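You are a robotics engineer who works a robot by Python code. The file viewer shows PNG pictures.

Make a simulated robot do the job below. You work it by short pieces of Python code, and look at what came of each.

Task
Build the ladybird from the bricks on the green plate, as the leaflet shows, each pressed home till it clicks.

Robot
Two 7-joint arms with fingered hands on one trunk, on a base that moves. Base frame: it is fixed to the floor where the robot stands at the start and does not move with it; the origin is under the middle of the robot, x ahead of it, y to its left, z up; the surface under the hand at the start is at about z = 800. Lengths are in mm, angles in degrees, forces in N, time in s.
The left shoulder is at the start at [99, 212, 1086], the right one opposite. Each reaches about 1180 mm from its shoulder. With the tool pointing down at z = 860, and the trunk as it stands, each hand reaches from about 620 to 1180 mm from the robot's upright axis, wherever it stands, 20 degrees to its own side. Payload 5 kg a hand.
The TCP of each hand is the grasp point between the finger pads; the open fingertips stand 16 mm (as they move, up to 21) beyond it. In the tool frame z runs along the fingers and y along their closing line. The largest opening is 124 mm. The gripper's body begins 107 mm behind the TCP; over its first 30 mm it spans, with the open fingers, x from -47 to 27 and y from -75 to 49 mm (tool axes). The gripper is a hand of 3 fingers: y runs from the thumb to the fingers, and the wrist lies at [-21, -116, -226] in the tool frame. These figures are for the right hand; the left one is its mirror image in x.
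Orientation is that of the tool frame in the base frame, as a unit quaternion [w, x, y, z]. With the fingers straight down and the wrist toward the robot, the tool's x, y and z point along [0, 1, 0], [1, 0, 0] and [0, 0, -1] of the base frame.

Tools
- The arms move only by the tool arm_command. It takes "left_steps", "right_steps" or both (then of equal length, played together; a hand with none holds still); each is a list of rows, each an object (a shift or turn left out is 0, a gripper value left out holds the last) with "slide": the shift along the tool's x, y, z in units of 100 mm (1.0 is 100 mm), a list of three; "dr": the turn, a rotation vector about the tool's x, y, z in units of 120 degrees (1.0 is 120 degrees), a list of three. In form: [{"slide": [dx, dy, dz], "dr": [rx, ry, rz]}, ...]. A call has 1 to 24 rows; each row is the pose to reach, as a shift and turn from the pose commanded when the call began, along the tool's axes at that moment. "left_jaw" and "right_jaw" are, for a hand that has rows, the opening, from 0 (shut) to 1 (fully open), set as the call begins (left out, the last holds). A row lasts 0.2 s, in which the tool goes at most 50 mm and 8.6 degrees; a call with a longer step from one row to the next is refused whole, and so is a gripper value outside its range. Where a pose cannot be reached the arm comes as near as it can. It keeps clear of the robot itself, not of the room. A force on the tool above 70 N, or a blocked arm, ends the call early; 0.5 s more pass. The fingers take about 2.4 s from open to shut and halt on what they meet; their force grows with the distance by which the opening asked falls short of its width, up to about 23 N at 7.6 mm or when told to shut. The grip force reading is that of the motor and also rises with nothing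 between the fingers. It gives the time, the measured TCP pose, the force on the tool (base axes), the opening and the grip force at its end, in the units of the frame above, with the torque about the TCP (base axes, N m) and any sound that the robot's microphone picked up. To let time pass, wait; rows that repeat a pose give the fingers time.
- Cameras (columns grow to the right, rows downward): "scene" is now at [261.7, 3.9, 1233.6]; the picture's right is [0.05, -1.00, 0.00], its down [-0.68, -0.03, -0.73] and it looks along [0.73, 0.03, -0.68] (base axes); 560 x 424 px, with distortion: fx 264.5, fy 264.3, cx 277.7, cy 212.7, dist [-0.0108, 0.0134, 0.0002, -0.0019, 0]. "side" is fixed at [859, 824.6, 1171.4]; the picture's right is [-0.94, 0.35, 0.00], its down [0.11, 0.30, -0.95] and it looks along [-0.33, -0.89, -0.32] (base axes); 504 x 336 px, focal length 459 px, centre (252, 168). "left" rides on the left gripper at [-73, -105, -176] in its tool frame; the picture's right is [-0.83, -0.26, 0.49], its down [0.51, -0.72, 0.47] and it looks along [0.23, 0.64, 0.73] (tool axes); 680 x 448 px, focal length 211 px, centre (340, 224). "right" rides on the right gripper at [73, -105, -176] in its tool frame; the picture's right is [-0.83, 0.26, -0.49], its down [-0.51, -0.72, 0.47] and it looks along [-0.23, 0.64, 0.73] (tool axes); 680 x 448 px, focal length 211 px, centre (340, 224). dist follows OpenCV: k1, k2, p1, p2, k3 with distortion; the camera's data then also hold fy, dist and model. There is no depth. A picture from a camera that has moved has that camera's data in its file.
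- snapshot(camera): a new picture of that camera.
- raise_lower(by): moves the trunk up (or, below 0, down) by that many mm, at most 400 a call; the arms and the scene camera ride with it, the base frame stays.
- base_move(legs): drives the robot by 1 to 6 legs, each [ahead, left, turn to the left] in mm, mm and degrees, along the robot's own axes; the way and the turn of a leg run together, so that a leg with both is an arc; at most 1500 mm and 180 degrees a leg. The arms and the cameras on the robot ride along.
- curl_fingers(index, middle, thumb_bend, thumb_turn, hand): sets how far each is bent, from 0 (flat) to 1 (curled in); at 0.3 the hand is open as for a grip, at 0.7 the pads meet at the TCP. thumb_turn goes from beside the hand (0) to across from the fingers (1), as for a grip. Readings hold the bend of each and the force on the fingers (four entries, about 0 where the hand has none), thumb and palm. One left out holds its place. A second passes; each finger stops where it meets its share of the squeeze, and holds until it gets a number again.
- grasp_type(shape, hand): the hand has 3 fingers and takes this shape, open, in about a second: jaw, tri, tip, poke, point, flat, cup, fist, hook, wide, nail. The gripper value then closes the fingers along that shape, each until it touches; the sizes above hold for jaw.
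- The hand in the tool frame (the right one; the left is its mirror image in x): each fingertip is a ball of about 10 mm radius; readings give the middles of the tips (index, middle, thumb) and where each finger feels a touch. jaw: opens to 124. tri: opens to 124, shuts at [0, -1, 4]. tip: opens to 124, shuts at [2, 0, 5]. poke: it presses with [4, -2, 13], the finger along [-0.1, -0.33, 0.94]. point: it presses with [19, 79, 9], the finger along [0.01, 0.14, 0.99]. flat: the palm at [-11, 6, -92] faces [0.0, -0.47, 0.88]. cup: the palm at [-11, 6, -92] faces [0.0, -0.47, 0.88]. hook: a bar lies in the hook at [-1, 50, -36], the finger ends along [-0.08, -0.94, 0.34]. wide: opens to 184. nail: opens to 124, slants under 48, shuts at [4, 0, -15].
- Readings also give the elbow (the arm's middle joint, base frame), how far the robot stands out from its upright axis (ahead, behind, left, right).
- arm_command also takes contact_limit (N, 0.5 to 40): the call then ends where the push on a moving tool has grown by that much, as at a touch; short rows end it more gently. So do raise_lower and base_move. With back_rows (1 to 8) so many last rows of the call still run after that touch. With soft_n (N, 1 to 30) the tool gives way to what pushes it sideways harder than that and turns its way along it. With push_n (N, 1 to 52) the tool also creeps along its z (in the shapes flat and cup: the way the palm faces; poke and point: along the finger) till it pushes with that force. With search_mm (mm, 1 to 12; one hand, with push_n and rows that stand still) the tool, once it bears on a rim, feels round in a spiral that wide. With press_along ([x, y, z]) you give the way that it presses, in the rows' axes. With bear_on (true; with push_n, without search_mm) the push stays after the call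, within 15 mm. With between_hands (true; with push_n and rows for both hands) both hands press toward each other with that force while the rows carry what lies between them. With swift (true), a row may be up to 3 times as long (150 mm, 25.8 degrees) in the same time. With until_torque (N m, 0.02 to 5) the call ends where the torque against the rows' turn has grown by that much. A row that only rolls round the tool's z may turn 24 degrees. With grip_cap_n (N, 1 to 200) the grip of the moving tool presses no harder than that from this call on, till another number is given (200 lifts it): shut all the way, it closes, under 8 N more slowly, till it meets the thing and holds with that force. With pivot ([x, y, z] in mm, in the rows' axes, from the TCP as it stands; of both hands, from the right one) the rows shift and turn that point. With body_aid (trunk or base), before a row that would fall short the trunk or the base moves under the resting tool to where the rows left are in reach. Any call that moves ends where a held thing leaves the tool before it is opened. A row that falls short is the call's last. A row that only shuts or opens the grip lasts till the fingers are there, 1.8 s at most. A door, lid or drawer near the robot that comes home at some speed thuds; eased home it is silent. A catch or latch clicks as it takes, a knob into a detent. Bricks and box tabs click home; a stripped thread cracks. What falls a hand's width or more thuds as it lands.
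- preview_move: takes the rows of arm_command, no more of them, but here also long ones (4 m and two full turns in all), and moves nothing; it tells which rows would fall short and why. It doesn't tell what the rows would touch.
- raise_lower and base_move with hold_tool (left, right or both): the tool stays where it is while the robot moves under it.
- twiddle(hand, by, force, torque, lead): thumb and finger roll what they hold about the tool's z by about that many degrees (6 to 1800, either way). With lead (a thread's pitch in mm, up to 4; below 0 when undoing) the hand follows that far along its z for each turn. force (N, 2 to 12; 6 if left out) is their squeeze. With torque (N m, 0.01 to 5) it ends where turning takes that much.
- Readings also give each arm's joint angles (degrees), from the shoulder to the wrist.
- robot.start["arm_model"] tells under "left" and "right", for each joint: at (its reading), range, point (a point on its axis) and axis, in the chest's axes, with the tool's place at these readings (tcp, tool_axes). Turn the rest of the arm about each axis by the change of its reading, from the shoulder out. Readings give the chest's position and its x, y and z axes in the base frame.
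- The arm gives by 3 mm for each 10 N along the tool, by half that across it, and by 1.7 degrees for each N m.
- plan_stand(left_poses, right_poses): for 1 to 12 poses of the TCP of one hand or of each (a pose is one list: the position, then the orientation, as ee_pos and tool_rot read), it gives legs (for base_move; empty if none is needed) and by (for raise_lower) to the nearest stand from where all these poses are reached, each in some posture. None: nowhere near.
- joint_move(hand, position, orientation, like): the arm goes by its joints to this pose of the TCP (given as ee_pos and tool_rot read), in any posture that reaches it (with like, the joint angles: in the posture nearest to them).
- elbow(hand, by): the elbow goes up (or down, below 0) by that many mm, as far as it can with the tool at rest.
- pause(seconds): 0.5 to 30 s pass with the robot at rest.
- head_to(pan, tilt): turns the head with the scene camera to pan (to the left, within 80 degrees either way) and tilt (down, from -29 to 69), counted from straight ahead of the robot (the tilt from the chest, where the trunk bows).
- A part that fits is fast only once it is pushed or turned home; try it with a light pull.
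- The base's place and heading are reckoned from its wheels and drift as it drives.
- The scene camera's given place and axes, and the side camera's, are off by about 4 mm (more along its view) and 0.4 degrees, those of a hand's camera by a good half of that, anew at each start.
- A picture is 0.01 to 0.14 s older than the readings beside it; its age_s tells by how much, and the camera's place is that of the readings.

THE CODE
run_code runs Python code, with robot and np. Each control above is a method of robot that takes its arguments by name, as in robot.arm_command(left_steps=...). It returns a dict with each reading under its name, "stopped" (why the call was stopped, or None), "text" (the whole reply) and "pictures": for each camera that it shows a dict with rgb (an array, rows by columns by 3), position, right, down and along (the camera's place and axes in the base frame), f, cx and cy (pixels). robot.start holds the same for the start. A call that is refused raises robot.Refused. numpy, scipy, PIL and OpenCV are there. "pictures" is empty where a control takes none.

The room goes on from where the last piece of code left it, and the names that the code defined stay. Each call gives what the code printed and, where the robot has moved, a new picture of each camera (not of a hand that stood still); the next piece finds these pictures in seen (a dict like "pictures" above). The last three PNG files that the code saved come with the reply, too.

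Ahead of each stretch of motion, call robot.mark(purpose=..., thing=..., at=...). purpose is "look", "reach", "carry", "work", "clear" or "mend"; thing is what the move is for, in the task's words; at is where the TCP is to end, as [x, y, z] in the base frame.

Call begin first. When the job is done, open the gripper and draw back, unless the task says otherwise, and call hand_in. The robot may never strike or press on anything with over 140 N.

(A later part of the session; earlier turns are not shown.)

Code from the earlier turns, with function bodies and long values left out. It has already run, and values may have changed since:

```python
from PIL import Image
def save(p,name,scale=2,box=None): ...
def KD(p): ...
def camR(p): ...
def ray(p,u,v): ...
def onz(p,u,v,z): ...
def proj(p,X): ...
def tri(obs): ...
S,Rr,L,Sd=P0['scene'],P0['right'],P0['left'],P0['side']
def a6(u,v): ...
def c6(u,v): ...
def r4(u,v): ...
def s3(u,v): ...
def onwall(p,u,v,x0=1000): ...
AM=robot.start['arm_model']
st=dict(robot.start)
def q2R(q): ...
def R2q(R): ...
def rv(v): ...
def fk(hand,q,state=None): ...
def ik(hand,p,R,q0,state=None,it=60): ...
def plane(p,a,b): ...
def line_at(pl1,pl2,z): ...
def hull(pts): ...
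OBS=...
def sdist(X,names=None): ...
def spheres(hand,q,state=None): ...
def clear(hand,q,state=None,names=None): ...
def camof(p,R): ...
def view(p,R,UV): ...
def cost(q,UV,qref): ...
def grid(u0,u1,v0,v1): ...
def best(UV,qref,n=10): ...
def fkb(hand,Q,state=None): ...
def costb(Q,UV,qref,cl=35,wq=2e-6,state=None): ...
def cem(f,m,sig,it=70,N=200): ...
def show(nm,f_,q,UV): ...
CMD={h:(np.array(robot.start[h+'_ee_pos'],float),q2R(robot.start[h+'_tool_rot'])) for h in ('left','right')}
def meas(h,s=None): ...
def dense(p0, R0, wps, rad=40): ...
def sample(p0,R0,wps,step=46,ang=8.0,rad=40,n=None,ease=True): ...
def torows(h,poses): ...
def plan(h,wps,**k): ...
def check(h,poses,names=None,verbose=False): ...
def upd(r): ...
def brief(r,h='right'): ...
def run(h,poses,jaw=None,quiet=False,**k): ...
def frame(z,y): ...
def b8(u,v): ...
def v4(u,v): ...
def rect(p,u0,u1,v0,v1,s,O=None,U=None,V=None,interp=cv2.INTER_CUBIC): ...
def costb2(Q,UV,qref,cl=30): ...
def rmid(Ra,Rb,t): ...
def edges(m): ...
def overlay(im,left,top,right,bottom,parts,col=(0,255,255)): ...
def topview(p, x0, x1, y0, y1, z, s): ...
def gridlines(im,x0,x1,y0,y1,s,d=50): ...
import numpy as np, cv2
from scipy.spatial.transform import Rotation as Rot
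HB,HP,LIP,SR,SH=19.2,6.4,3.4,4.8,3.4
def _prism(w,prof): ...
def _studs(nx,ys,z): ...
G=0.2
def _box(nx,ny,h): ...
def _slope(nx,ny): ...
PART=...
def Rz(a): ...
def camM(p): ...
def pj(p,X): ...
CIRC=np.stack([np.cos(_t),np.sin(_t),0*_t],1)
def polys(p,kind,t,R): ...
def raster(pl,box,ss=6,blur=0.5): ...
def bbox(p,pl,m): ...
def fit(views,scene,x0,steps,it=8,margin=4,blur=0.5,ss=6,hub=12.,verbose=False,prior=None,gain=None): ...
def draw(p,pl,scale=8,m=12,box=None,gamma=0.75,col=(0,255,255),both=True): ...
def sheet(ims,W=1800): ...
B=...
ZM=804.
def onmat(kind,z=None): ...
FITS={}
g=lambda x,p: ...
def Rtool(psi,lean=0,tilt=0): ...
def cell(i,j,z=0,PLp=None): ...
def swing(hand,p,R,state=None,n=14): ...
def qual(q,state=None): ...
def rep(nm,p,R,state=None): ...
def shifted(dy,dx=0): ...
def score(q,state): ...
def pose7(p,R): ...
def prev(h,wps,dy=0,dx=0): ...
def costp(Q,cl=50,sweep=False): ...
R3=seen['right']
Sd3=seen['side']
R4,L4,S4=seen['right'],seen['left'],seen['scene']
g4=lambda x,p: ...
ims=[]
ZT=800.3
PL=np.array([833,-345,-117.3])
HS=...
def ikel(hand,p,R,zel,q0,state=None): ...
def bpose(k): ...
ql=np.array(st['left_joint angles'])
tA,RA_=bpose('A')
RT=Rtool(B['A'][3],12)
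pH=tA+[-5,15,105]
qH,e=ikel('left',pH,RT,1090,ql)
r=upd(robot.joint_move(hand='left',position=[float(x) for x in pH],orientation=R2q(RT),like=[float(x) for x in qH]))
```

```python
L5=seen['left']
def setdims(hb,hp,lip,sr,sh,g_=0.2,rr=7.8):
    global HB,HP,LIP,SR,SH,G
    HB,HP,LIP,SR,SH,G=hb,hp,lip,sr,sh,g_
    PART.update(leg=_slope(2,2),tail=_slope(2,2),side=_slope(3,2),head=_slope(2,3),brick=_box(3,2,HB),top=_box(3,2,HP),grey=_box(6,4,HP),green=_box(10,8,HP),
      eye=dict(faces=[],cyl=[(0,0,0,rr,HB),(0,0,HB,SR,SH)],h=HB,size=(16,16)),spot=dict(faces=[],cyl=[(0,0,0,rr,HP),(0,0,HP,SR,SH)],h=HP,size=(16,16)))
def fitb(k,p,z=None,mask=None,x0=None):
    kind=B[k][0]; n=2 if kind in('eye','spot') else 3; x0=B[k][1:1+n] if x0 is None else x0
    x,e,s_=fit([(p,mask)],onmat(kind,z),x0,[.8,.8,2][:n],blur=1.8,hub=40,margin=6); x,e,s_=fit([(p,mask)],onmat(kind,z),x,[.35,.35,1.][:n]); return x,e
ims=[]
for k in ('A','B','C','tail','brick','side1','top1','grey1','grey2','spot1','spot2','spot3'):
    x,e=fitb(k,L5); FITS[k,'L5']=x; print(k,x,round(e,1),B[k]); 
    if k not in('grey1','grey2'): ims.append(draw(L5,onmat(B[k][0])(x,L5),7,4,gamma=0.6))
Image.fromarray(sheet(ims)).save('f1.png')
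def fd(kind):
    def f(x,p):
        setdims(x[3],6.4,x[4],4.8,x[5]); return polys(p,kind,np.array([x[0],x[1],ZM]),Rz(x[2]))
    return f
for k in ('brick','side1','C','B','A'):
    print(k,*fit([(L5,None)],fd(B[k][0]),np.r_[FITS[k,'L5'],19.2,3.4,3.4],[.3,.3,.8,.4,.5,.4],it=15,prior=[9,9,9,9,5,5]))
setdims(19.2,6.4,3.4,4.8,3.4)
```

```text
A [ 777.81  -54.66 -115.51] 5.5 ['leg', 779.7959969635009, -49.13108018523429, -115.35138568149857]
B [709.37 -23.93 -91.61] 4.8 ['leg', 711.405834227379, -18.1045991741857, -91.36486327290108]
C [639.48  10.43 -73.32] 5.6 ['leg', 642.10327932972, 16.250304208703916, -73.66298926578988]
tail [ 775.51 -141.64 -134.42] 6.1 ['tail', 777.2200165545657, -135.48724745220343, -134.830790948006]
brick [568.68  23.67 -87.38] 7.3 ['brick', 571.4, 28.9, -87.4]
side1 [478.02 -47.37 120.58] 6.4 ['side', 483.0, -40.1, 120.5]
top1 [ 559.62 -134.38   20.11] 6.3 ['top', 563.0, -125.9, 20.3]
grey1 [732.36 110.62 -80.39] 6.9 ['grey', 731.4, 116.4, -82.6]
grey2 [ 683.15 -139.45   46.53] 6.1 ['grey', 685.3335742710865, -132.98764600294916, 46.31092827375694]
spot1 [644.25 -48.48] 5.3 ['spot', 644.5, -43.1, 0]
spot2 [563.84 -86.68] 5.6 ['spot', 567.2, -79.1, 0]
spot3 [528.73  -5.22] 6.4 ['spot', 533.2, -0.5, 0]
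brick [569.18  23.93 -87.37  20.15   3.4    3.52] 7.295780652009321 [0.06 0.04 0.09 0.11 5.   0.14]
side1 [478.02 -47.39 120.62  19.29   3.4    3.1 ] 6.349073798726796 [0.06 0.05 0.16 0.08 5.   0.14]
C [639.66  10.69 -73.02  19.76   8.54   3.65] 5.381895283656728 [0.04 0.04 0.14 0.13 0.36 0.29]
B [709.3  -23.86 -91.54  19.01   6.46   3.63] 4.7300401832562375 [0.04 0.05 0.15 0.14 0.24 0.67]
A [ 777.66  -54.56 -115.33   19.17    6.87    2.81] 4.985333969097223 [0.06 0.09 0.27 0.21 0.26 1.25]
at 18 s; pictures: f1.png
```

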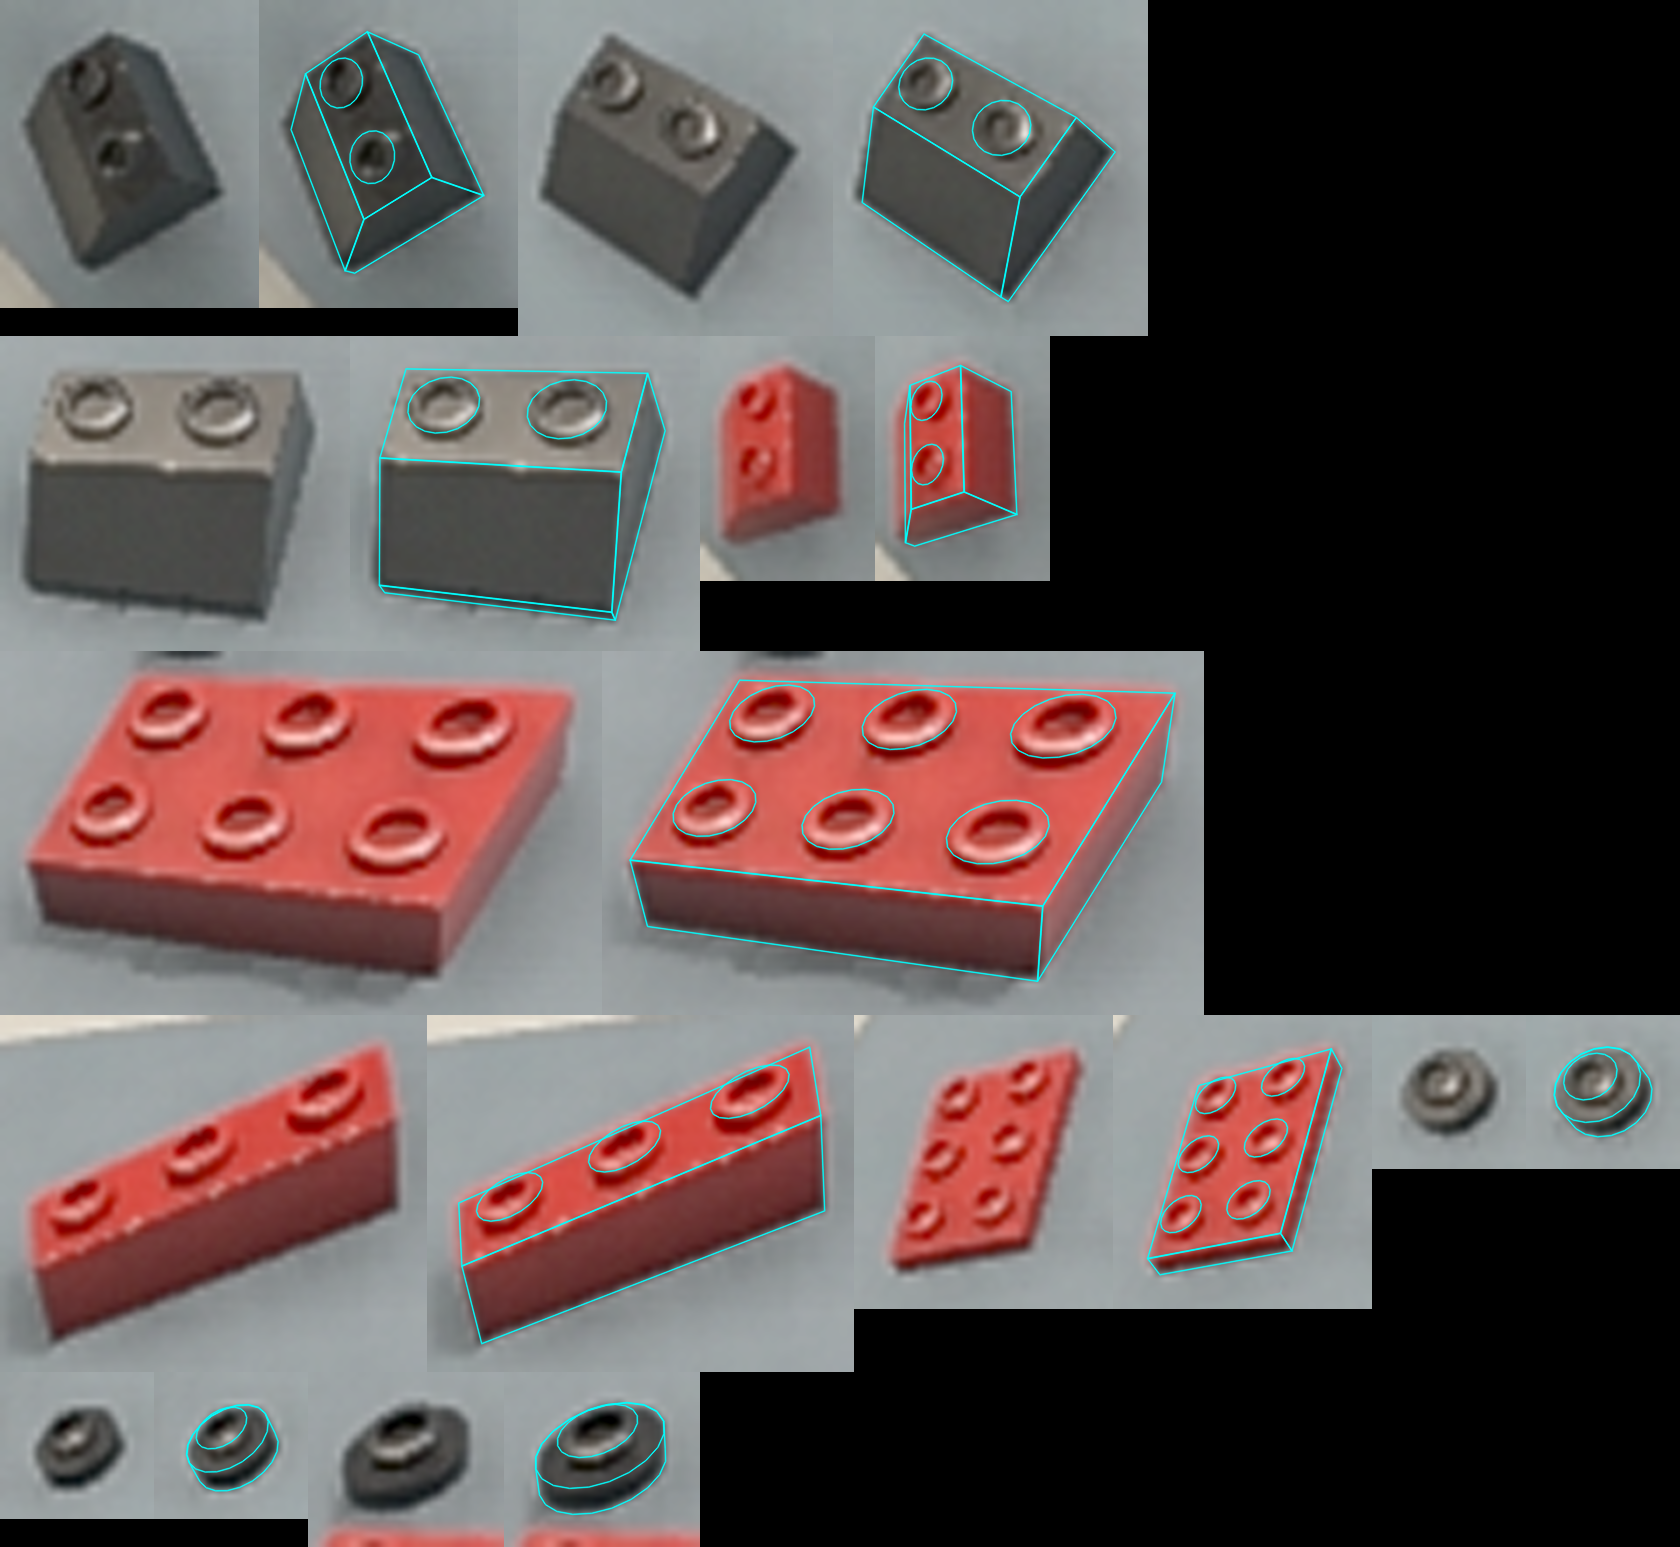

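```python
from scipy.optimize import least_squares
setdims(19.2,6.4,6.2,4.8,3.4,0.2,7.6)
def corr(p,c):
    q={k:v for k,v in p.items() if k!='_R'}; R=camM(p); R2=rv(np.radians(c[3:6]))@R
    q['position']=np.array(p['position'])+R.T@c[:3]; q['right'],q['down'],q['along']=R2; q['_R']=R2; return q
OBSV=[]   # (picture, object, local points, pixels, sigma, group)
def addobs(p,k,t,R,pts,sig,grp=0): OBSV.append((p,k,np.array(pts,float),pj(p,np.array(pts,float)@R.T+t),sig,grp))
for nm,p,ks in (('L',L,('A','B','D','E','eye1','eye2')),('L4',L4,('A','B','C','tail','spot1','D','E','eye1')),('L5',L5,('A','B','C','tail','brick','side1','top1','spot1','spot2','spot3','grey2'))):
    for k in ks:
        x,e=fitb(k,p,x0=FITS.get((k,nm))); FITS[k,nm]=x
        addobs(p,k,np.r_[x[:2],ZM],np.eye(3),[(0,0,PART[B[k][0]]['h']*0.7)],0.25,1 if nm=='L' else 0)
x,e=fitb('grey2',L4); addobs(L4,'grey2',np.r_[x[:2],ZM],np.eye(3),[(0,0,4.5)],0.4)
x4,e4,s4=fit([(L4,None)],g4,[833.3,-345.5,800.3,-117.3],[.4,.4,.4,.3]); addobs(L4,'green',x4[:3],Rz(x4[3]),[(-80,-64,6),(-80,64,6),(0,-64,6),(0,64,6)],0.4)
def bundle(OBSV,verbose=True,zfix=None):
    names=sorted({o[1] for o in OBSV}); ix={k:11+3*i for i,k in enumerate(names)}
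    x0=np.r_[np.zeros(6),804,800,0,0,0,np.concatenate([(PL if k=='green' else B[k][1:4]) for k in names])]
    def res(x):
        r=[x[:3]/1.6,x[3:6]/0.2,[(x[6]-804)/4,(x[7]-800)/2,x[8]/2,x[9]/2,x[10]/0.2],(x[13::3]-x0[13::3])/3]
        if zfix is not None: r.append([(x[6]-zfix)/0.3])
        for p,k,pts,uv,sig,grp in OBSV:
            a=x[ix[k]:ix[k]+3]; X=pts@Rz(a[2]).T+[a[0],a[1],x[7] if k=='green' else x[6]]
            if grp==1: X=X@Rz(x[10]).T+[x[8],x[9],0]
            r.append(((pj(corr(p,x[:6]),X)-uv)/sig).ravel())
        return np.concatenate(r)
    o=least_squares(res,x0,loss='soft_l1'); sd_=np.sqrt(np.diag(np.linalg.inv(o.jac.T@o.jac)))
    if verbose: print('cam',o.x[:6],'+-',sd_[:6],'\nzm zt odo',o.x[6:11],'+-',sd_[6:11],'rms',np.sqrt((o.fun**2).mean()))
    return o.x,{k:o.x[i:i+3] for k,i in ix.items()},{k:sd_[i:i+2] for k,i in ix.items()}
xb,pos,psd=bundle(OBSV)
for k in pos: print(k,pos[k],psd[k])
```

```text
cam [ 2.21  1.09 -1.39  0.   -0.06  0.06] +- [1.04 1.07 1.37 0.15 0.13 0.16] 
zm zt odo [804.94 800.2   -0.26  -1.56   0.18] +- [2.45 1.66 0.61 1.12 0.07] rms 0.759184668215099
A [ 776.75  -50.58 -115.35] [0.45 0.92]
B [708.93 -19.98 -91.36] [0.51 0.78]
C [639.79  14.1  -73.66] [0.86 0.67]
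D [649.17 159.56  69.16] [0.82 0.6 ]
E [ 677.79  228.99 -174.6 ] [0.88 0.77]
brick [569.18  27.05 -87.4 ] [1.51 0.87]
eye1 [751.53 329.13   0.  ] [1.09 1.12]
eye2 [675.89 340.9   -0.  ] [1.25 1.28]
green [ 830.95 -347.64 -117.26] [1.47 1.24]
grey2 [ 682.98 -134.67   46.31] [0.87 1.38]
side1 [479.23 -43.56 120.5 ] [2.16 1.42]
spot1 [642.82 -44.79   0.  ] [1.03 1.  ]
spot2 [564.58 -82.19  -0.  ] [1.5  1.38]
spot3 [529.58  -1.47  -0.  ] [1.75 1.06]
tail [ 774.47 -136.72 -134.83] [0.69 1.36]
top1 [ 560.25 -129.83   20.3 ] [1.55 1.67]
at 18 s; pictures: none, as the robot has not moved
```

```python
CAL=xb[:6].copy(); ZM=xb[6]
for k in pos:
    if k!='green': B[k][1:3]=[float(v) for v in pos[k][:2]]
PL=np.array([831,-347.6,-117.3])
tA,RA_=bpose('A'); RT=Rtool(B['A'][3],12)
def gripTCP(t,Rb,local,RT,ball=4.0):   # TCP such that the ball centres pass through the brick's local point
    return t+Rb@np.array(local,float)-RT@np.array([0,0,ball])
pG=gripTCP(tA,RA_,(0,-3,14),RT); print(pG)
r=run('left',plan('left',[(pG+[0,0,26],RT)],step=20,n=5),jaw=0.43); print(r['left_fingertips'],r['left_bend'])
```

```text
[773.28 -48.94 822.85]
t 21.8 left p [772.8 -48.9 850. ] err [-0.48  0.04  1.15] rot err [-0.11  0.15  0.14] F [0.3, 0.2, 0.0] M [0.05, -0.01, 0.03] w 56.1 g 0.1 
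   q [122.2, 45.0, -85.8, 90.3, 120.0, -69.9, -79.4] elb [459.6, 357.5, 1064.9] stopped None ["left joints allow a turn about the tool's z of: [120.0, -220.0]"]
[[-0.6, 32.8, 4.6], [11.9, -3.8, -57.8], [0.5, -43.2, 4.8]] [0.54, 0.93, 0.49, 1.0]
at 22 s; pictures: scene, left, side
```

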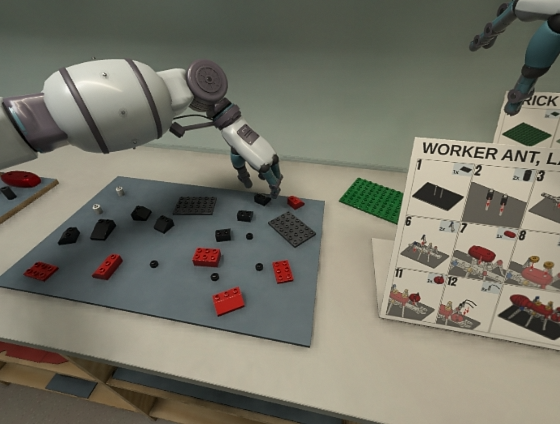

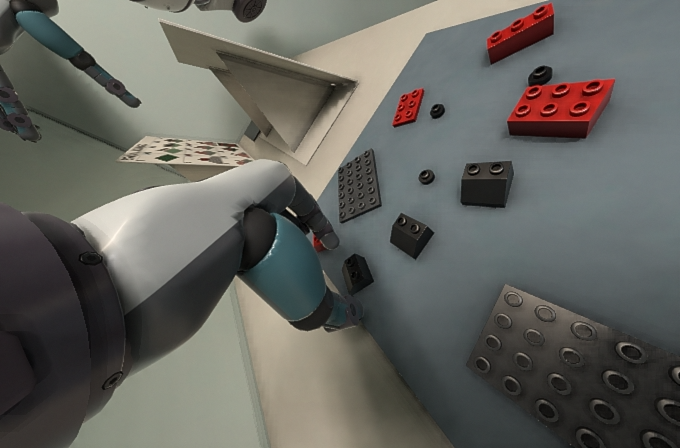

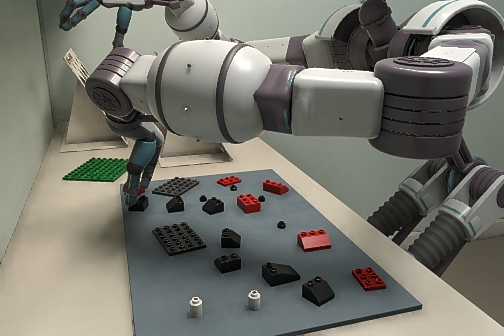

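```python
L6=seen['left']; S6=seen['scene']
Rt0l=q2R(robot.start['left_tool_rot']); CAMRL=camM(L)@Rt0l; CAMPL=Rt0l.T@(L['position']-np.array(robot.start['left_ee_pos']))
print(CAMRL,CAMPL)
def toolof(p):
    R=camM(p).T@CAMRL; return np.array(p['position'])-R@CAMPL,R
for p in (L4,L5,L6): print(toolof(p)[0])
for k in ('A','B','C','brick','side1','top1','spot1','spot2','spot3','grey2'):
    x,e=fitb(k,corr(L6,CAL)); FITS[k,'L6']=x; print(k,x,round(e,1),np.round(B[k][1:],1))
    p=corr(L6,CAL); pts=np.array([(0,0,PART[B[k][0]]['h']*0.7)]); OBSV.append((L6,k,pts,pj(p,pts+np.r_[x[:2],ZM]),0.25,0))
xb,pos,psd=bundle(OBSV); print(pos['A'],pos['green'])
def balls(p0,tips,c=None,rad=10):
    t,R=toolof(p0); p=corr(p0,CAL if c is None else c); out=[]
    for tip in (tips[0],tips[2]):
        X=t+R@np.array(tip); d=X-p['position']; d/=np.linalg.norm(d); a=np.cross(d,[0,0,1.]); a/=np.linalg.norm(a); b=np.cross(d,a)
        out.append((20,pj(p,X+rad*(CIRC[:,:1]*a+CIRC[:,1:2]*b))))
    return out
CAL=xb[:6].copy(); ZM=xb[6]
pc=corr(L6,CAL)
Image.fromarray(draw(pc,balls(L6,st['left_fingertips'])+onmat('leg')(np.r_[pos['A'][:2],FITS['A','L6'][2]],pc),7,box=(270,190,400,350),gamma=0.55)).save('f1.png')
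Image.fromarray(draw(L5,balls(L5,[[0.1,71.1,3.4],0,[-0.2,-71.9,1.2]]),7,box=(280,175,400,375),gamma=0.55)).save('f2.png')
save(S6,'f3.png',10,(200,115,310,225))
```

```text
[[-0.83 -0.26  0.49]
 [ 0.51 -0.72  0.47]
 [ 0.23  0.64  0.73]] [ -72.5 -105.8 -175.5]
[ 818.8   103.98 1066.45]
[774.21 -37.04 907.66]
[771.44 -48.92 849.86]
A [ 775.72  -50.86 -115.13] 3.9 [ 776.7  -50.6 -115.4]
B [707.14 -20.03 -91.31] 4.7 [708.9 -20.  -91.4]
C [636.74  14.44 -73.53] 5.3 [639.8  14.1 -73.7]
brick [565.29  27.54 -87.4 ] 7.7 [569.2  27.  -87.4]
side1 [473.57 -44.24 120.82] 6.1 [479.2 -43.6 120.5]
top1 [ 556.18 -131.76   20.06] 6.7 [ 560.2 -129.8   20.3]
spot1 [641.72 -44.72] 5.2 [642.8 -44.8   0. ]
spot2 [560.51 -83.36] 5.0 [564.6 -82.2   0. ]
spot3 [524.78  -1.41] 7.7 [529.6  -1.5   0. ]
grey2 [ 680.96 -135.96   46.52] 6.5 [ 683.  -134.7   46.3]
cam [-0.7   5.73  1.13 -0.85 -0.36 -0.13] +- [1.09 1.43 1.49 0.27 0.19 0.24] 
zm zt odo [814.33 800.96  -2.14   2.44   0.24] +- [2.53 1.81 1.04 1.21 0.08] rms 2.2899020662749217
[ 776.12  -46.56 -115.35] [ 829.05 -346.   -118.17]
at 22 s; pictures: f1.png, f2.png, f3.png
```

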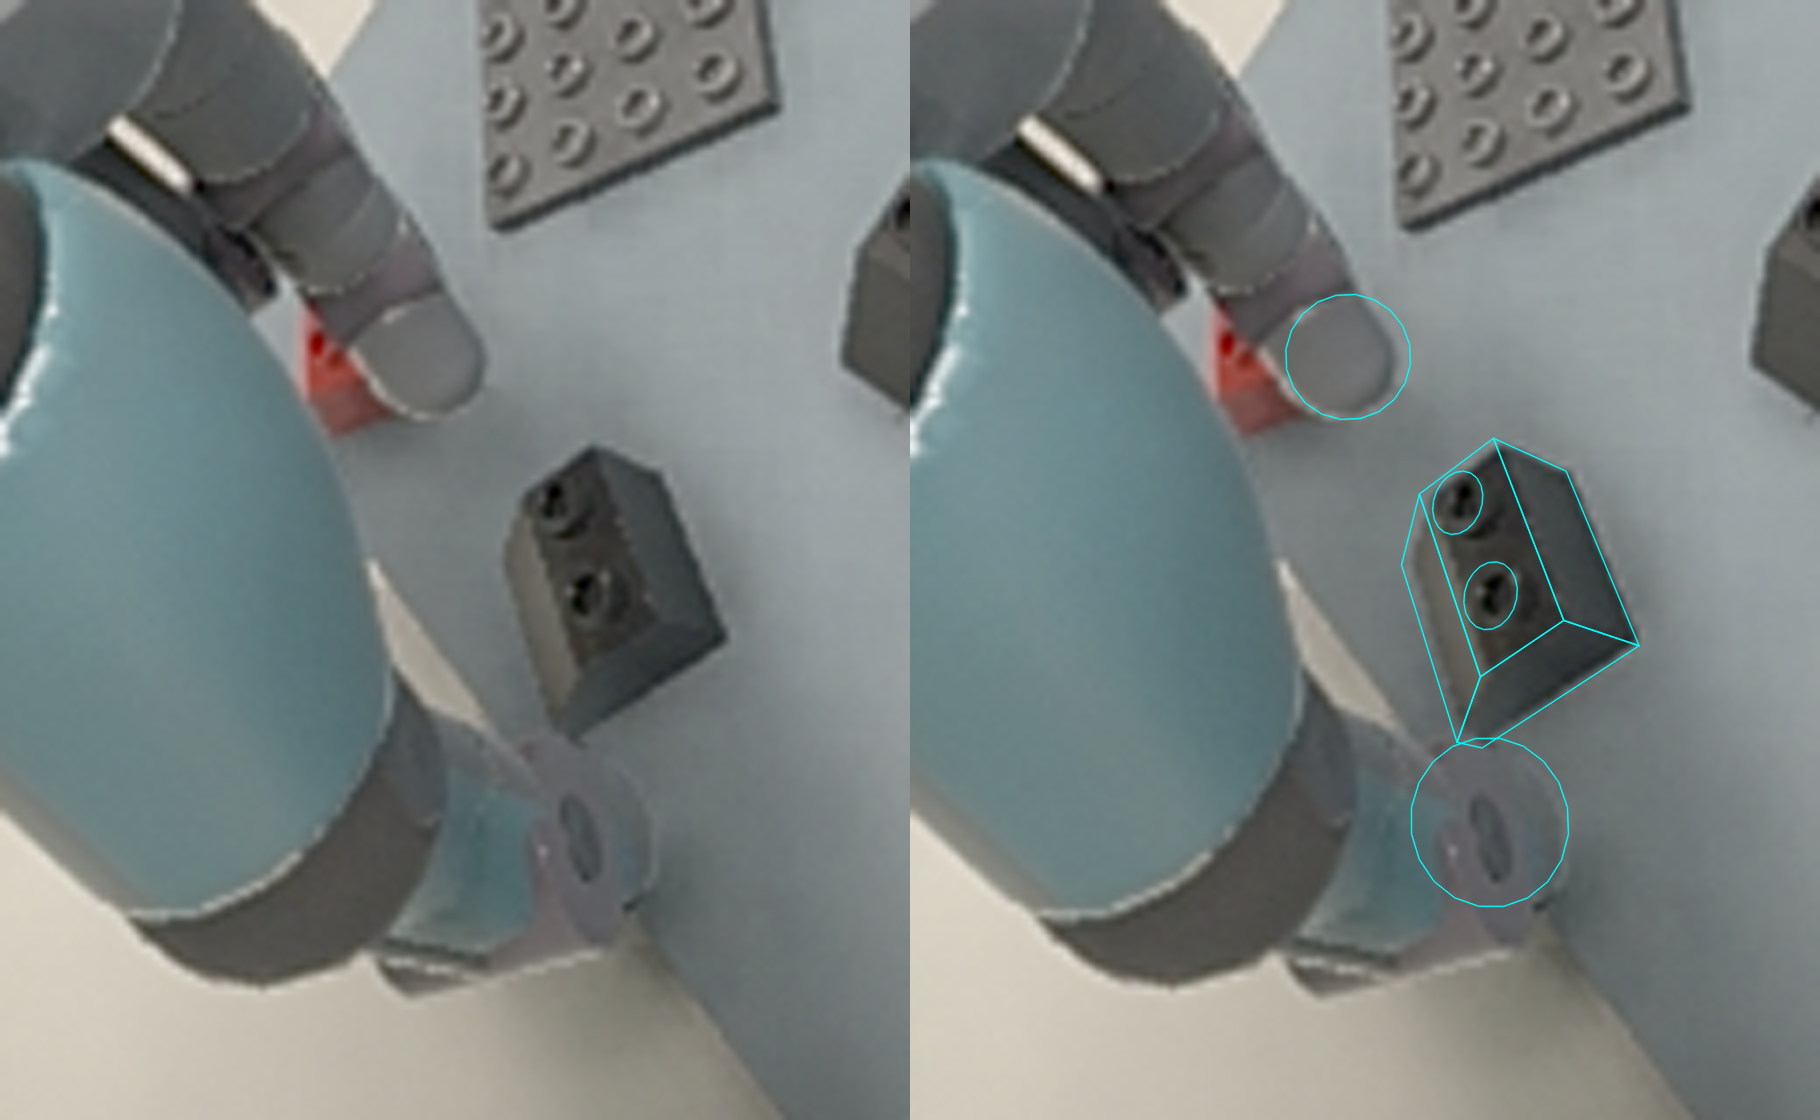

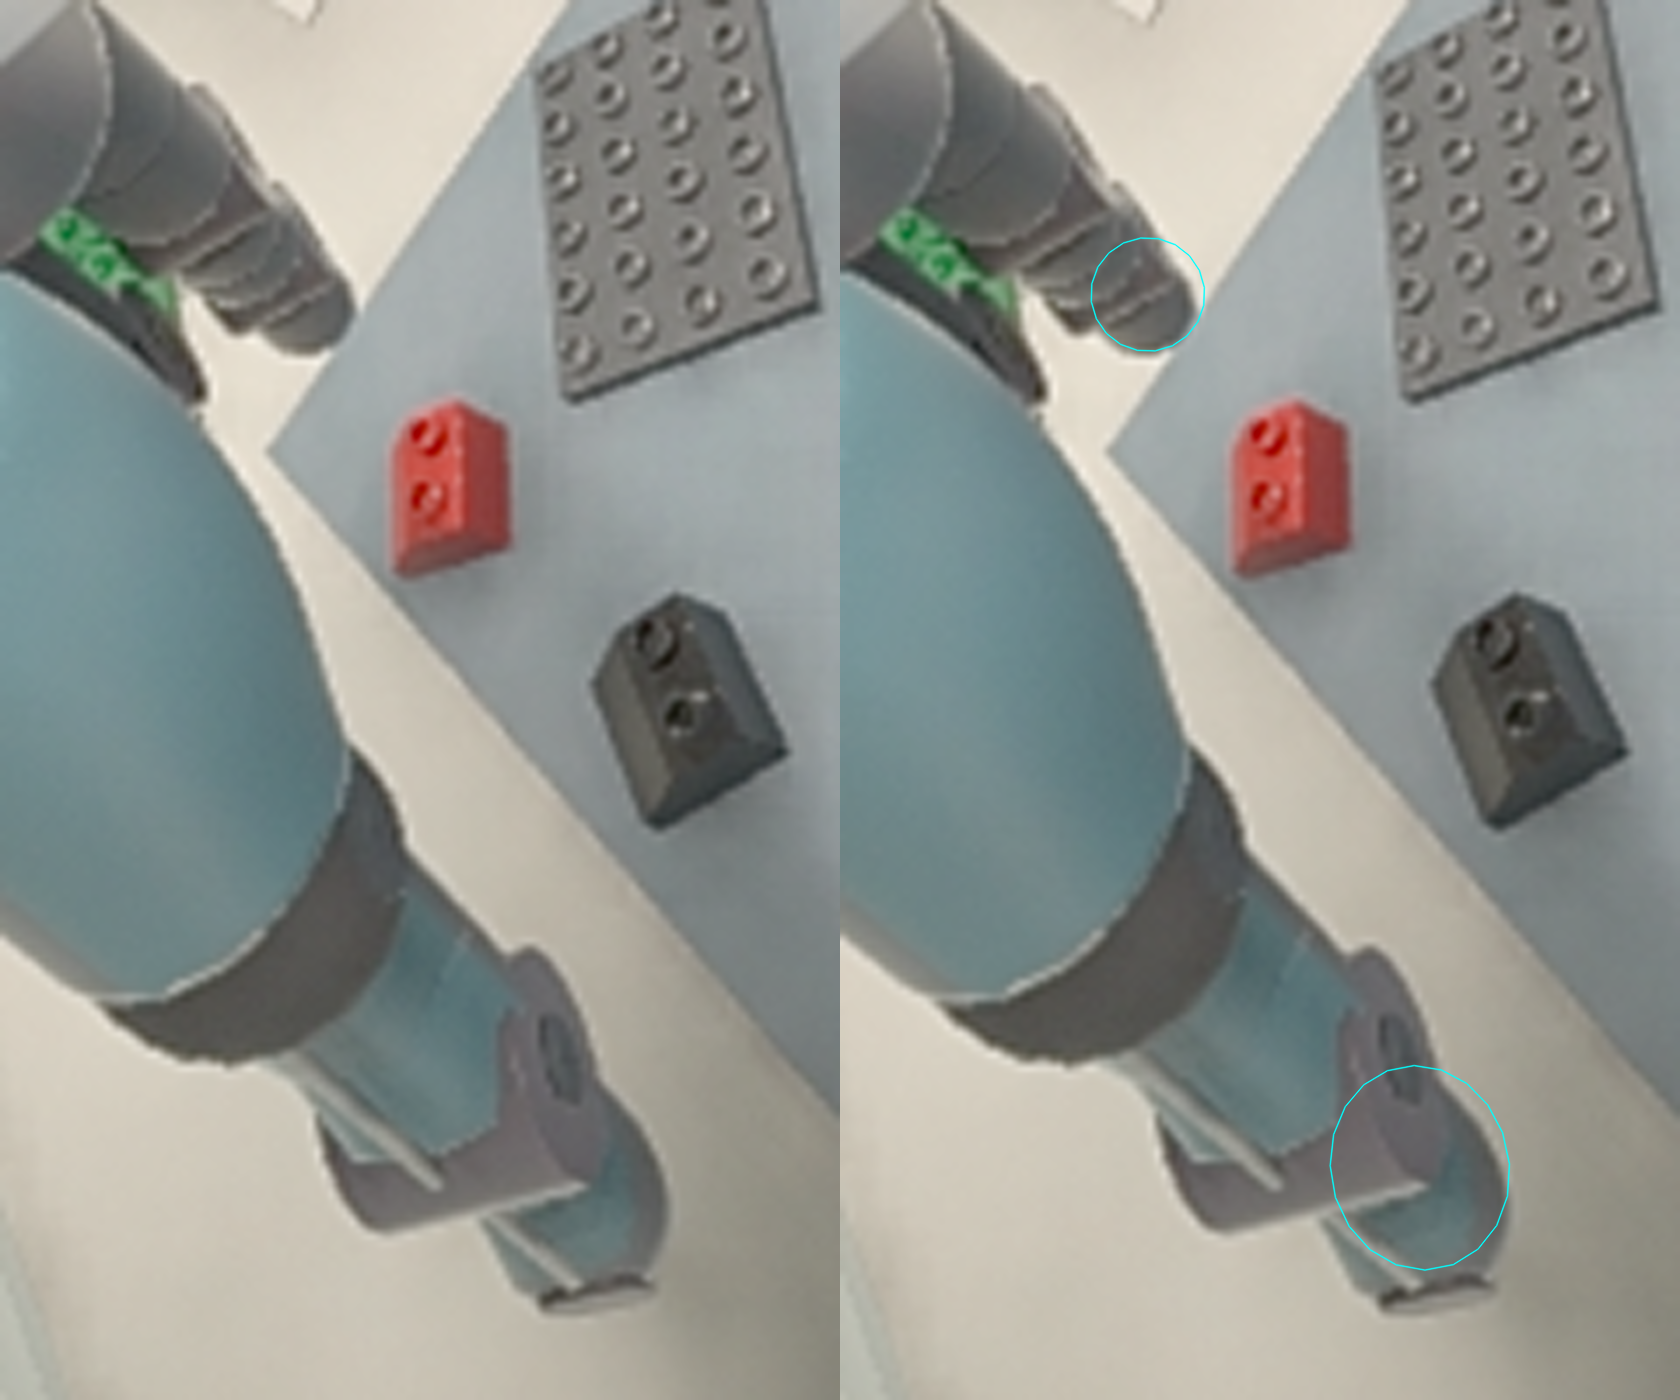

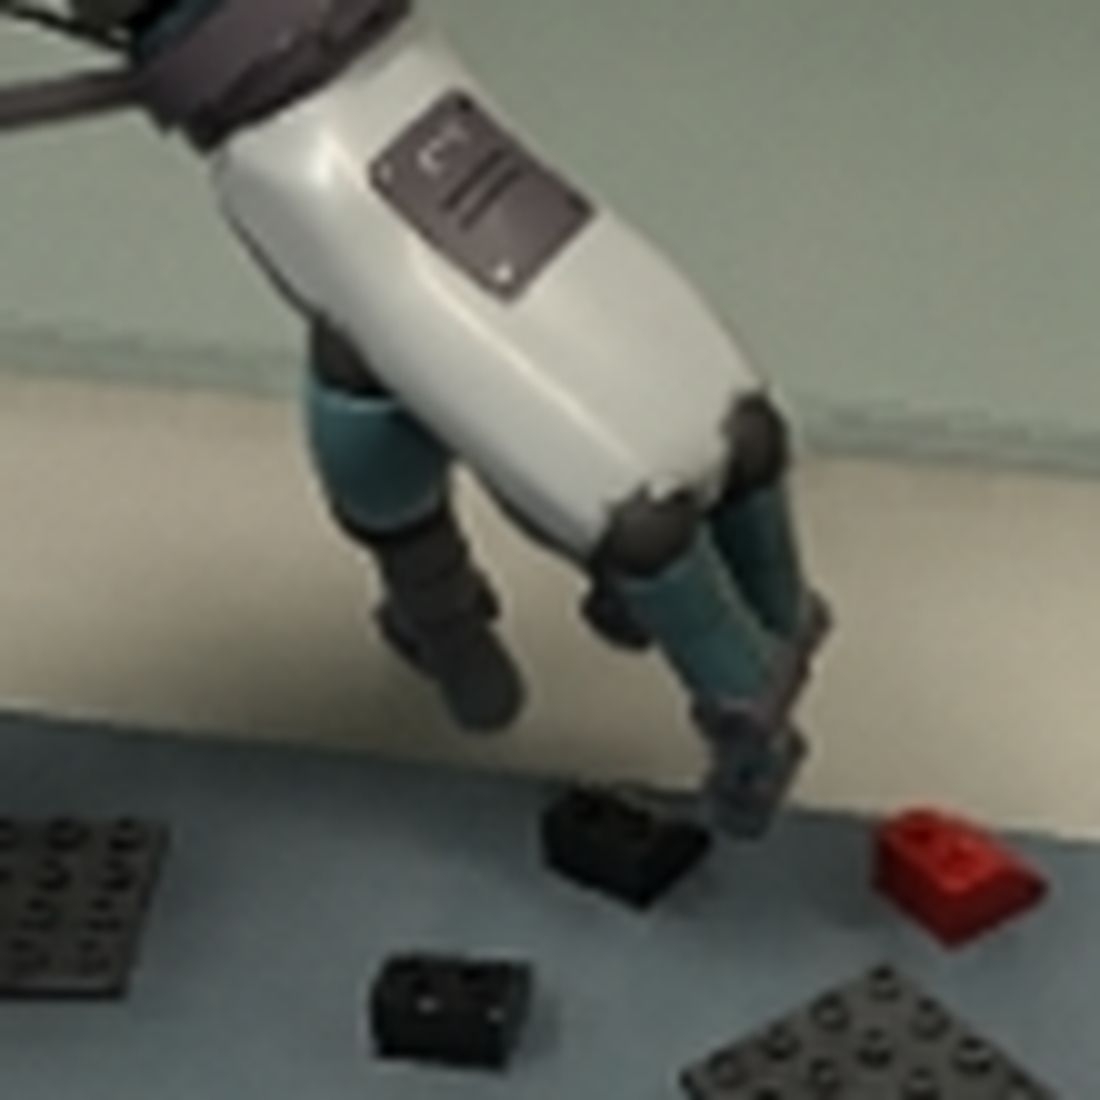

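```python
for i in range(2):
    r=robot.snapshot(camera='left'); print(list(r.keys())[:40]); p=r['pictures']['left']; print(r['text'][:600]); t,R=toolof(p); print(t,np.degrees(Rot.from_matrix(R@CMD['left'][1].T).as_rotvec()),p['age_s'],p['position'],L6['position'],L6['age_s'])
    pc=corr(p,CAL); print(fitb('brick',pc),fitb('A',pc))
pc=corr(L6,CAL); print(fitb('brick',pc),fitb('A',pc))
print(CMD['left'][0])
```

```text
['stopped', 'text', 'taken', 'pictures']
taken
[771.44 -48.92 849.86] [-0.18  0.1   0.18] 0.037 [ 719.5   93.  1006.1] [ 719.5   93.  1006.1] 0.037
(array([576.23,  30.38, -88.43]), np.float64(7.64684243145742)) (array([ 775.97,  -45.43, -116.74]), np.float64(4.555375303015418))
['stopped', 'text', 'taken', 'pictures']
taken
[771.44 -48.92 849.86] [-0.18  0.1   0.18] 0.037 [ 719.5   93.  1006.1] [ 719.5   93.  1006.1] 0.037
(array([576.23,  30.4 , -88.38]), np.float64(7.591807285819983)) (array([ 776.  ,  -45.44, -116.71]), np.float64(4.489512407638048))
(array([576.23,  30.37, -88.39]), np.float64(7.586862888025374)) (array([ 775.97,  -45.55, -116.43]), np.float64(4.495244038598775))
[773.28 -48.94 848.85]
at 22 s; pictures: none, as the robot has not moved
```

```python
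lib2='''
def polys(p,kind,t,R,hole=True):
    P=PART[kind]; o=R.T@(np.asarray(p['position'])-t); out=[]
    for k,(f,n) in enumerate(P['faces']):
        if n@(o-f[0])>0: out.append((k,pj(p,f@R.T+t)))
    C=np.array(P['cyl']); d=np.linalg.norm(C[:,:2]-o[:2],axis=1)-1000*C[:,2]
    lo=C[:,None,:3]+C[:,3,None,None]*CIRC; hi=lo+C[:,4,None,None]*np.array([0,0,1.])
    inn=C[:,None,:3]+0.58*C[:,3,None,None]*CIRC+C[:,4,None,None]*np.array([0,0,1.])
    a=pj(p,lo@R.T+t); b=pj(p,hi@R.T+t); c=pj(p,inn@R.T+t)
    for k in np.argsort(-d):
        big=C[k,3]>6
        out.append((10+2*big,cv2.convexHull(np.vstack([a[k],b[k]]).astype('f4'))[:,0]))
        out.append((11+2*big,b[k]))
        if hole and not big:
            m=b[k].mean(0)
            for s in range(3): out.append((30+s,np.vstack([m,b[k][5*s:5*s+6]])))
            out.append((14,c[k]))
    return out
def draw(p,pl,scale=8,m=12,box=None,gamma=0.65,col=(0,255,255),both=True):
    box=box or bbox(p,pl,m); a,b,c,d=box
    im=(255*(p['rgb'][b:d,a:c]/255.)**gamma).astype('u1'); im=cv2.resize(im,None,fx=scale,fy=scale,interpolation=cv2.INTER_CUBIC); o=im.copy()
    for k,uv in pl:
        if k%100 in (10,14,30,31,32) : continue
        cv2.polylines(o,[np.round(((uv-[a,b])*scale-.5)*16).astype(np.int32)],True,col,1,cv2.LINE_AA,4)
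    return np.hstack([im,o]) if both else o
'''
open('vlib.py','a').write(lib2); exec(lib2)
CAL=np.array([2.2,1.1,-1.4,0,-0.06,0.06]); ZM=805.
def free4(kind): return lambda x,p: polys(p,kind,x[:3],Rz(x[3]))
ims=[]; GOBS=[]
for nm,p0,k,x0 in (('L',L,'grey1',[731,115,805,-82.6]),('L4',L4,'grey2',[683,-134,805,46.3]),('L5',L5,'grey2',[683,-134,805,46.3]),('L6',L6,'grey2',[681,-135,805,46.3]),('L5',L5,'grey1',[730,114,805,-82.6]),('L6',L6,'grey1',[729,114,805,-82.6])):
    p=corr(p0,CAL); x,e,s_=fit([(p,None)],free4('grey'),x0,[.5,.5,.5,.4],blur=1.2,it=10,prior=[3,3,3,1]); x,e,s_=fit([(p,None)],free4('grey'),x,[.3,.3,.3,.3],it=12); print(nm,k,x,round(e,1),s_)
    pts=np.array([(a,b,8) for a in (-36,36) for b in (-22,22)],float); GOBS.append((p0,k,pts,pj(p,pts@Rz(x[3]).T+x[:3]),0.4,1 if nm=='L' else 0))
    if nm=='L6': ims.append(draw(p,free4('grey')(x,p),4,4))
Image.fromarray(sheet(ims)).save('f1.png')
```

```text
L grey1 [729.26 115.77 807.01 -82.25] 4.9 [0.03 0.04 0.12 0.04]
L4 grey2 [ 683.14 -133.58  809.28   46.35] 5.3 [0.02 0.04 0.1  0.03]
L5 grey2 [ 683.02 -133.13  807.57   46.61] 5.4 [0.03 0.11 0.12 0.04]
L6 grey2 [ 681.62 -131.12  810.23   46.58] 5.6 [0.03 0.09 0.08 0.04]
L5 grey1 [729.55 114.77 807.21 -82.46] 6.6 [0.02 0.02 0.09 0.03]
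L6 grey1 [727.97 116.13 810.04 -82.48] 6.4 [0.01 0.02 0.06 0.02]
at 22 s; pictures: f1.png
```

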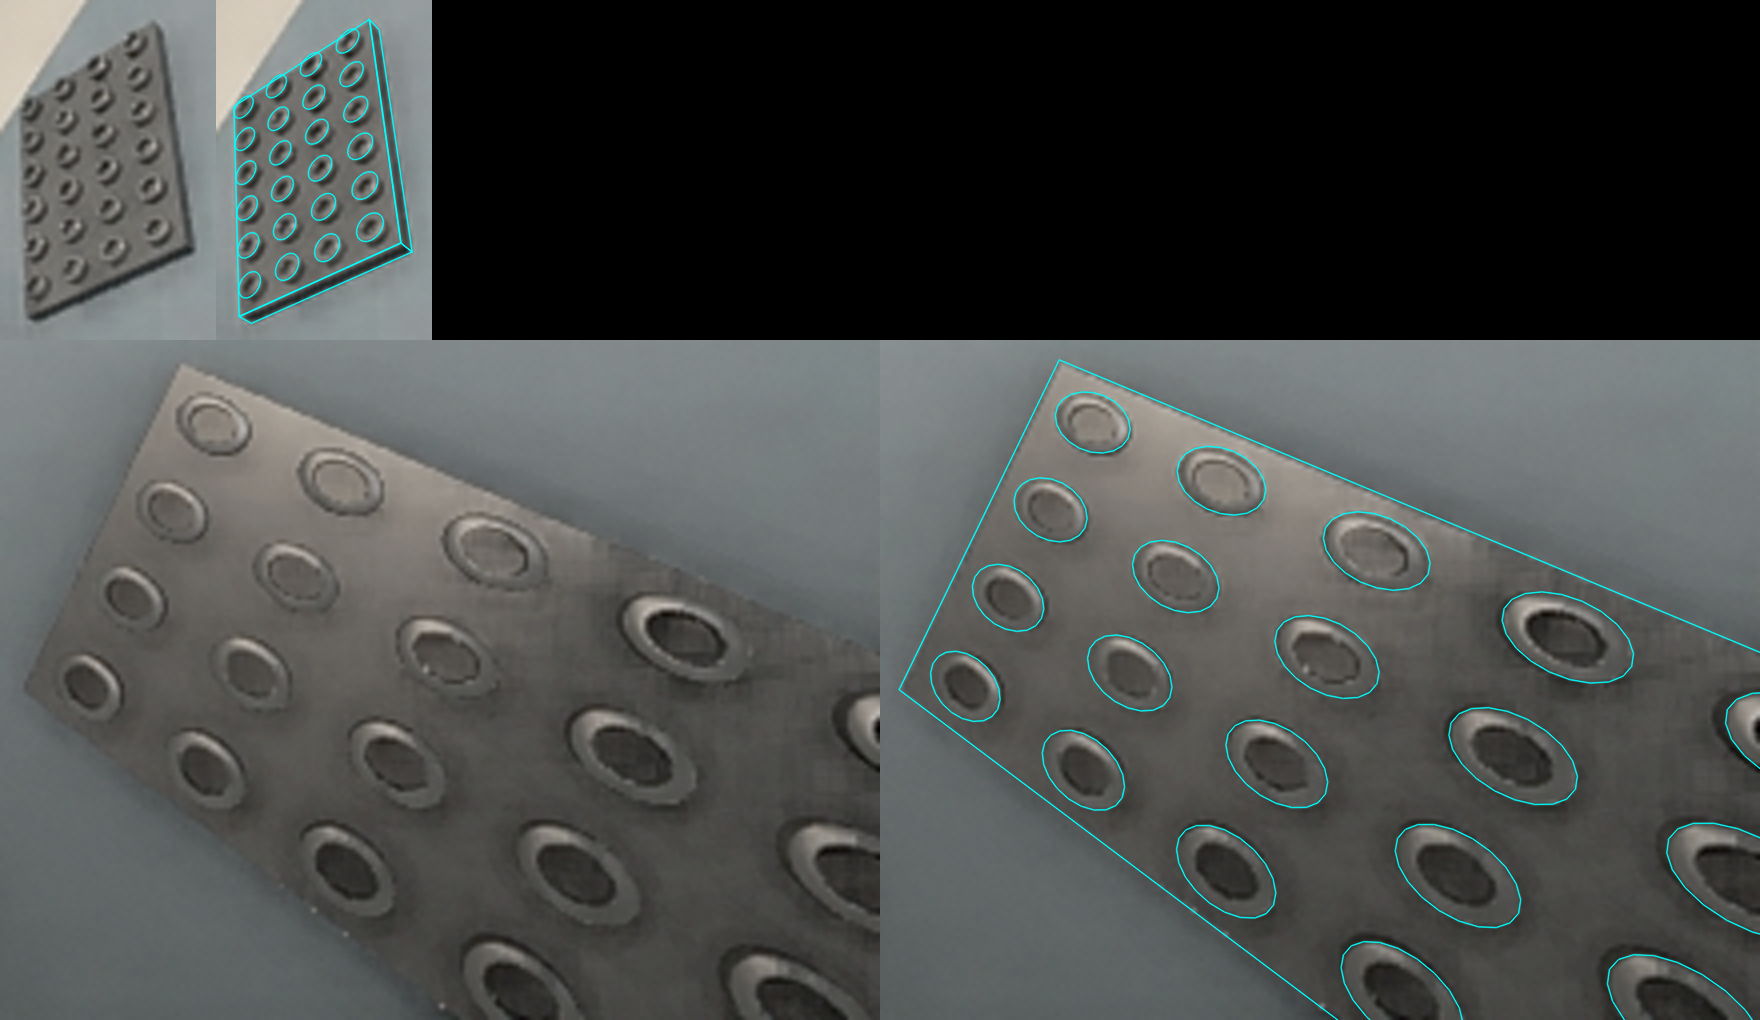

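```python
def fdim(kind):
    def f(x,p):
        h=x[4]; setdims(h if PART[kind]['h']>12 else 19.2,6.4 if PART[kind]['h']>12 else h,6.2,4.8,x[5],0.2,7.6)
        return polys(p,kind,np.array([x[0],x[1],x[2]-h]),Rz(x[3]))
    return f
for nm,p0,k,x0 in (('L6',L6,'brick',[569,28,828,-87.4,19.2,3.4]),('L6',L6,'C',[639,15,828,-73.5,19.2,3.4]),('L6',L6,'side1',[478,-43,828,120.6,19.2,3.4]),('L6',L6,'top1',[560,-129,815,20,6.4,3.4]),('L6',L6,'grey2',[681.6,-131.1,816.6,46.5,6.4,3.4]),('L4',L4,'grey2',[683.1,-133.6,815.7,46.4,6.4,3.4]),('L4',L4,'green',[831,-347,807,-117.3,6.4,3.4]),('R4',R4,'green',[831.5,-348.6,806.4,-117.45,6.4,3.4])):
    p=corr(p0,CAL) if nm[0]=='L' else p0; kind='green' if k=='green' else B[k][0]
    setdims(19.2,6.4,6.2,4.8,3.4,0.2,7.6)
    x,e,s_=fit([(p,None)],fdim(kind),x0,[.5,.5,.5,.4,.4,.4],blur=1.,it=8,prior=[5,5,5,1,.5,.3]); x,e,s_=fit([(p,None)],fdim(kind),x,[.3,.3,.3,.3,.4,.3],it=14); print(nm,k,x,'base',round(x[2]-x[4],1),round(e,1),s_)
setdims(19.2,6.4,6.2,4.8,3.4,0.2,7.6)
save(Sd3,'f1.png',8,(330,270,440,336))
```

```text
L6 brick [569.22  29.25 829.23 -87.48  18.72   4.19] base 810.5 6.9 [0.07 0.03 0.09 0.04 0.07 0.03]
L6 C [638.    15.62 826.96 -73.37  19.13   4.04] base 807.8 4.8 [0.06 0.06 0.12 0.08 0.09 0.07]
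L6 side1 [478.72 -41.42 827.96 120.75  18.52   4.46] base 809.4 5.5 [0.12 0.07 0.1  0.09 0.06 0.04]
L6 top1 [ 557.36 -130.11  812.42   19.95    5.66    4.63] base 806.8 6.1 [0.16 0.22 0.19 0.12 0.09 0.08]
L6 grey2 [ 681.64 -131.12  816.07   46.57    5.65    4.17] base 810.4 5.4 [0.03 0.1  0.1  0.04 0.1  0.06]
L4 grey2 [ 683.14 -133.61  815.56   46.35    6.34    3.45] base 809.2 5.3 [0.02 0.04 0.12 0.03 0.21 0.1 ]
L4 green [ 830.43 -346.3   808.18 -117.25    5.76    4.41] base 802.4 5.3 [0.04 0.08 0.11 0.02 0.08 0.05]
R4 green [ 831.22 -348.61  806.89 -117.44    5.92    4.67] base 801.0 5.8 [0.03 0.02 0.06 0.01 0.09 0.05]
at 22 s; pictures: f1.png
```

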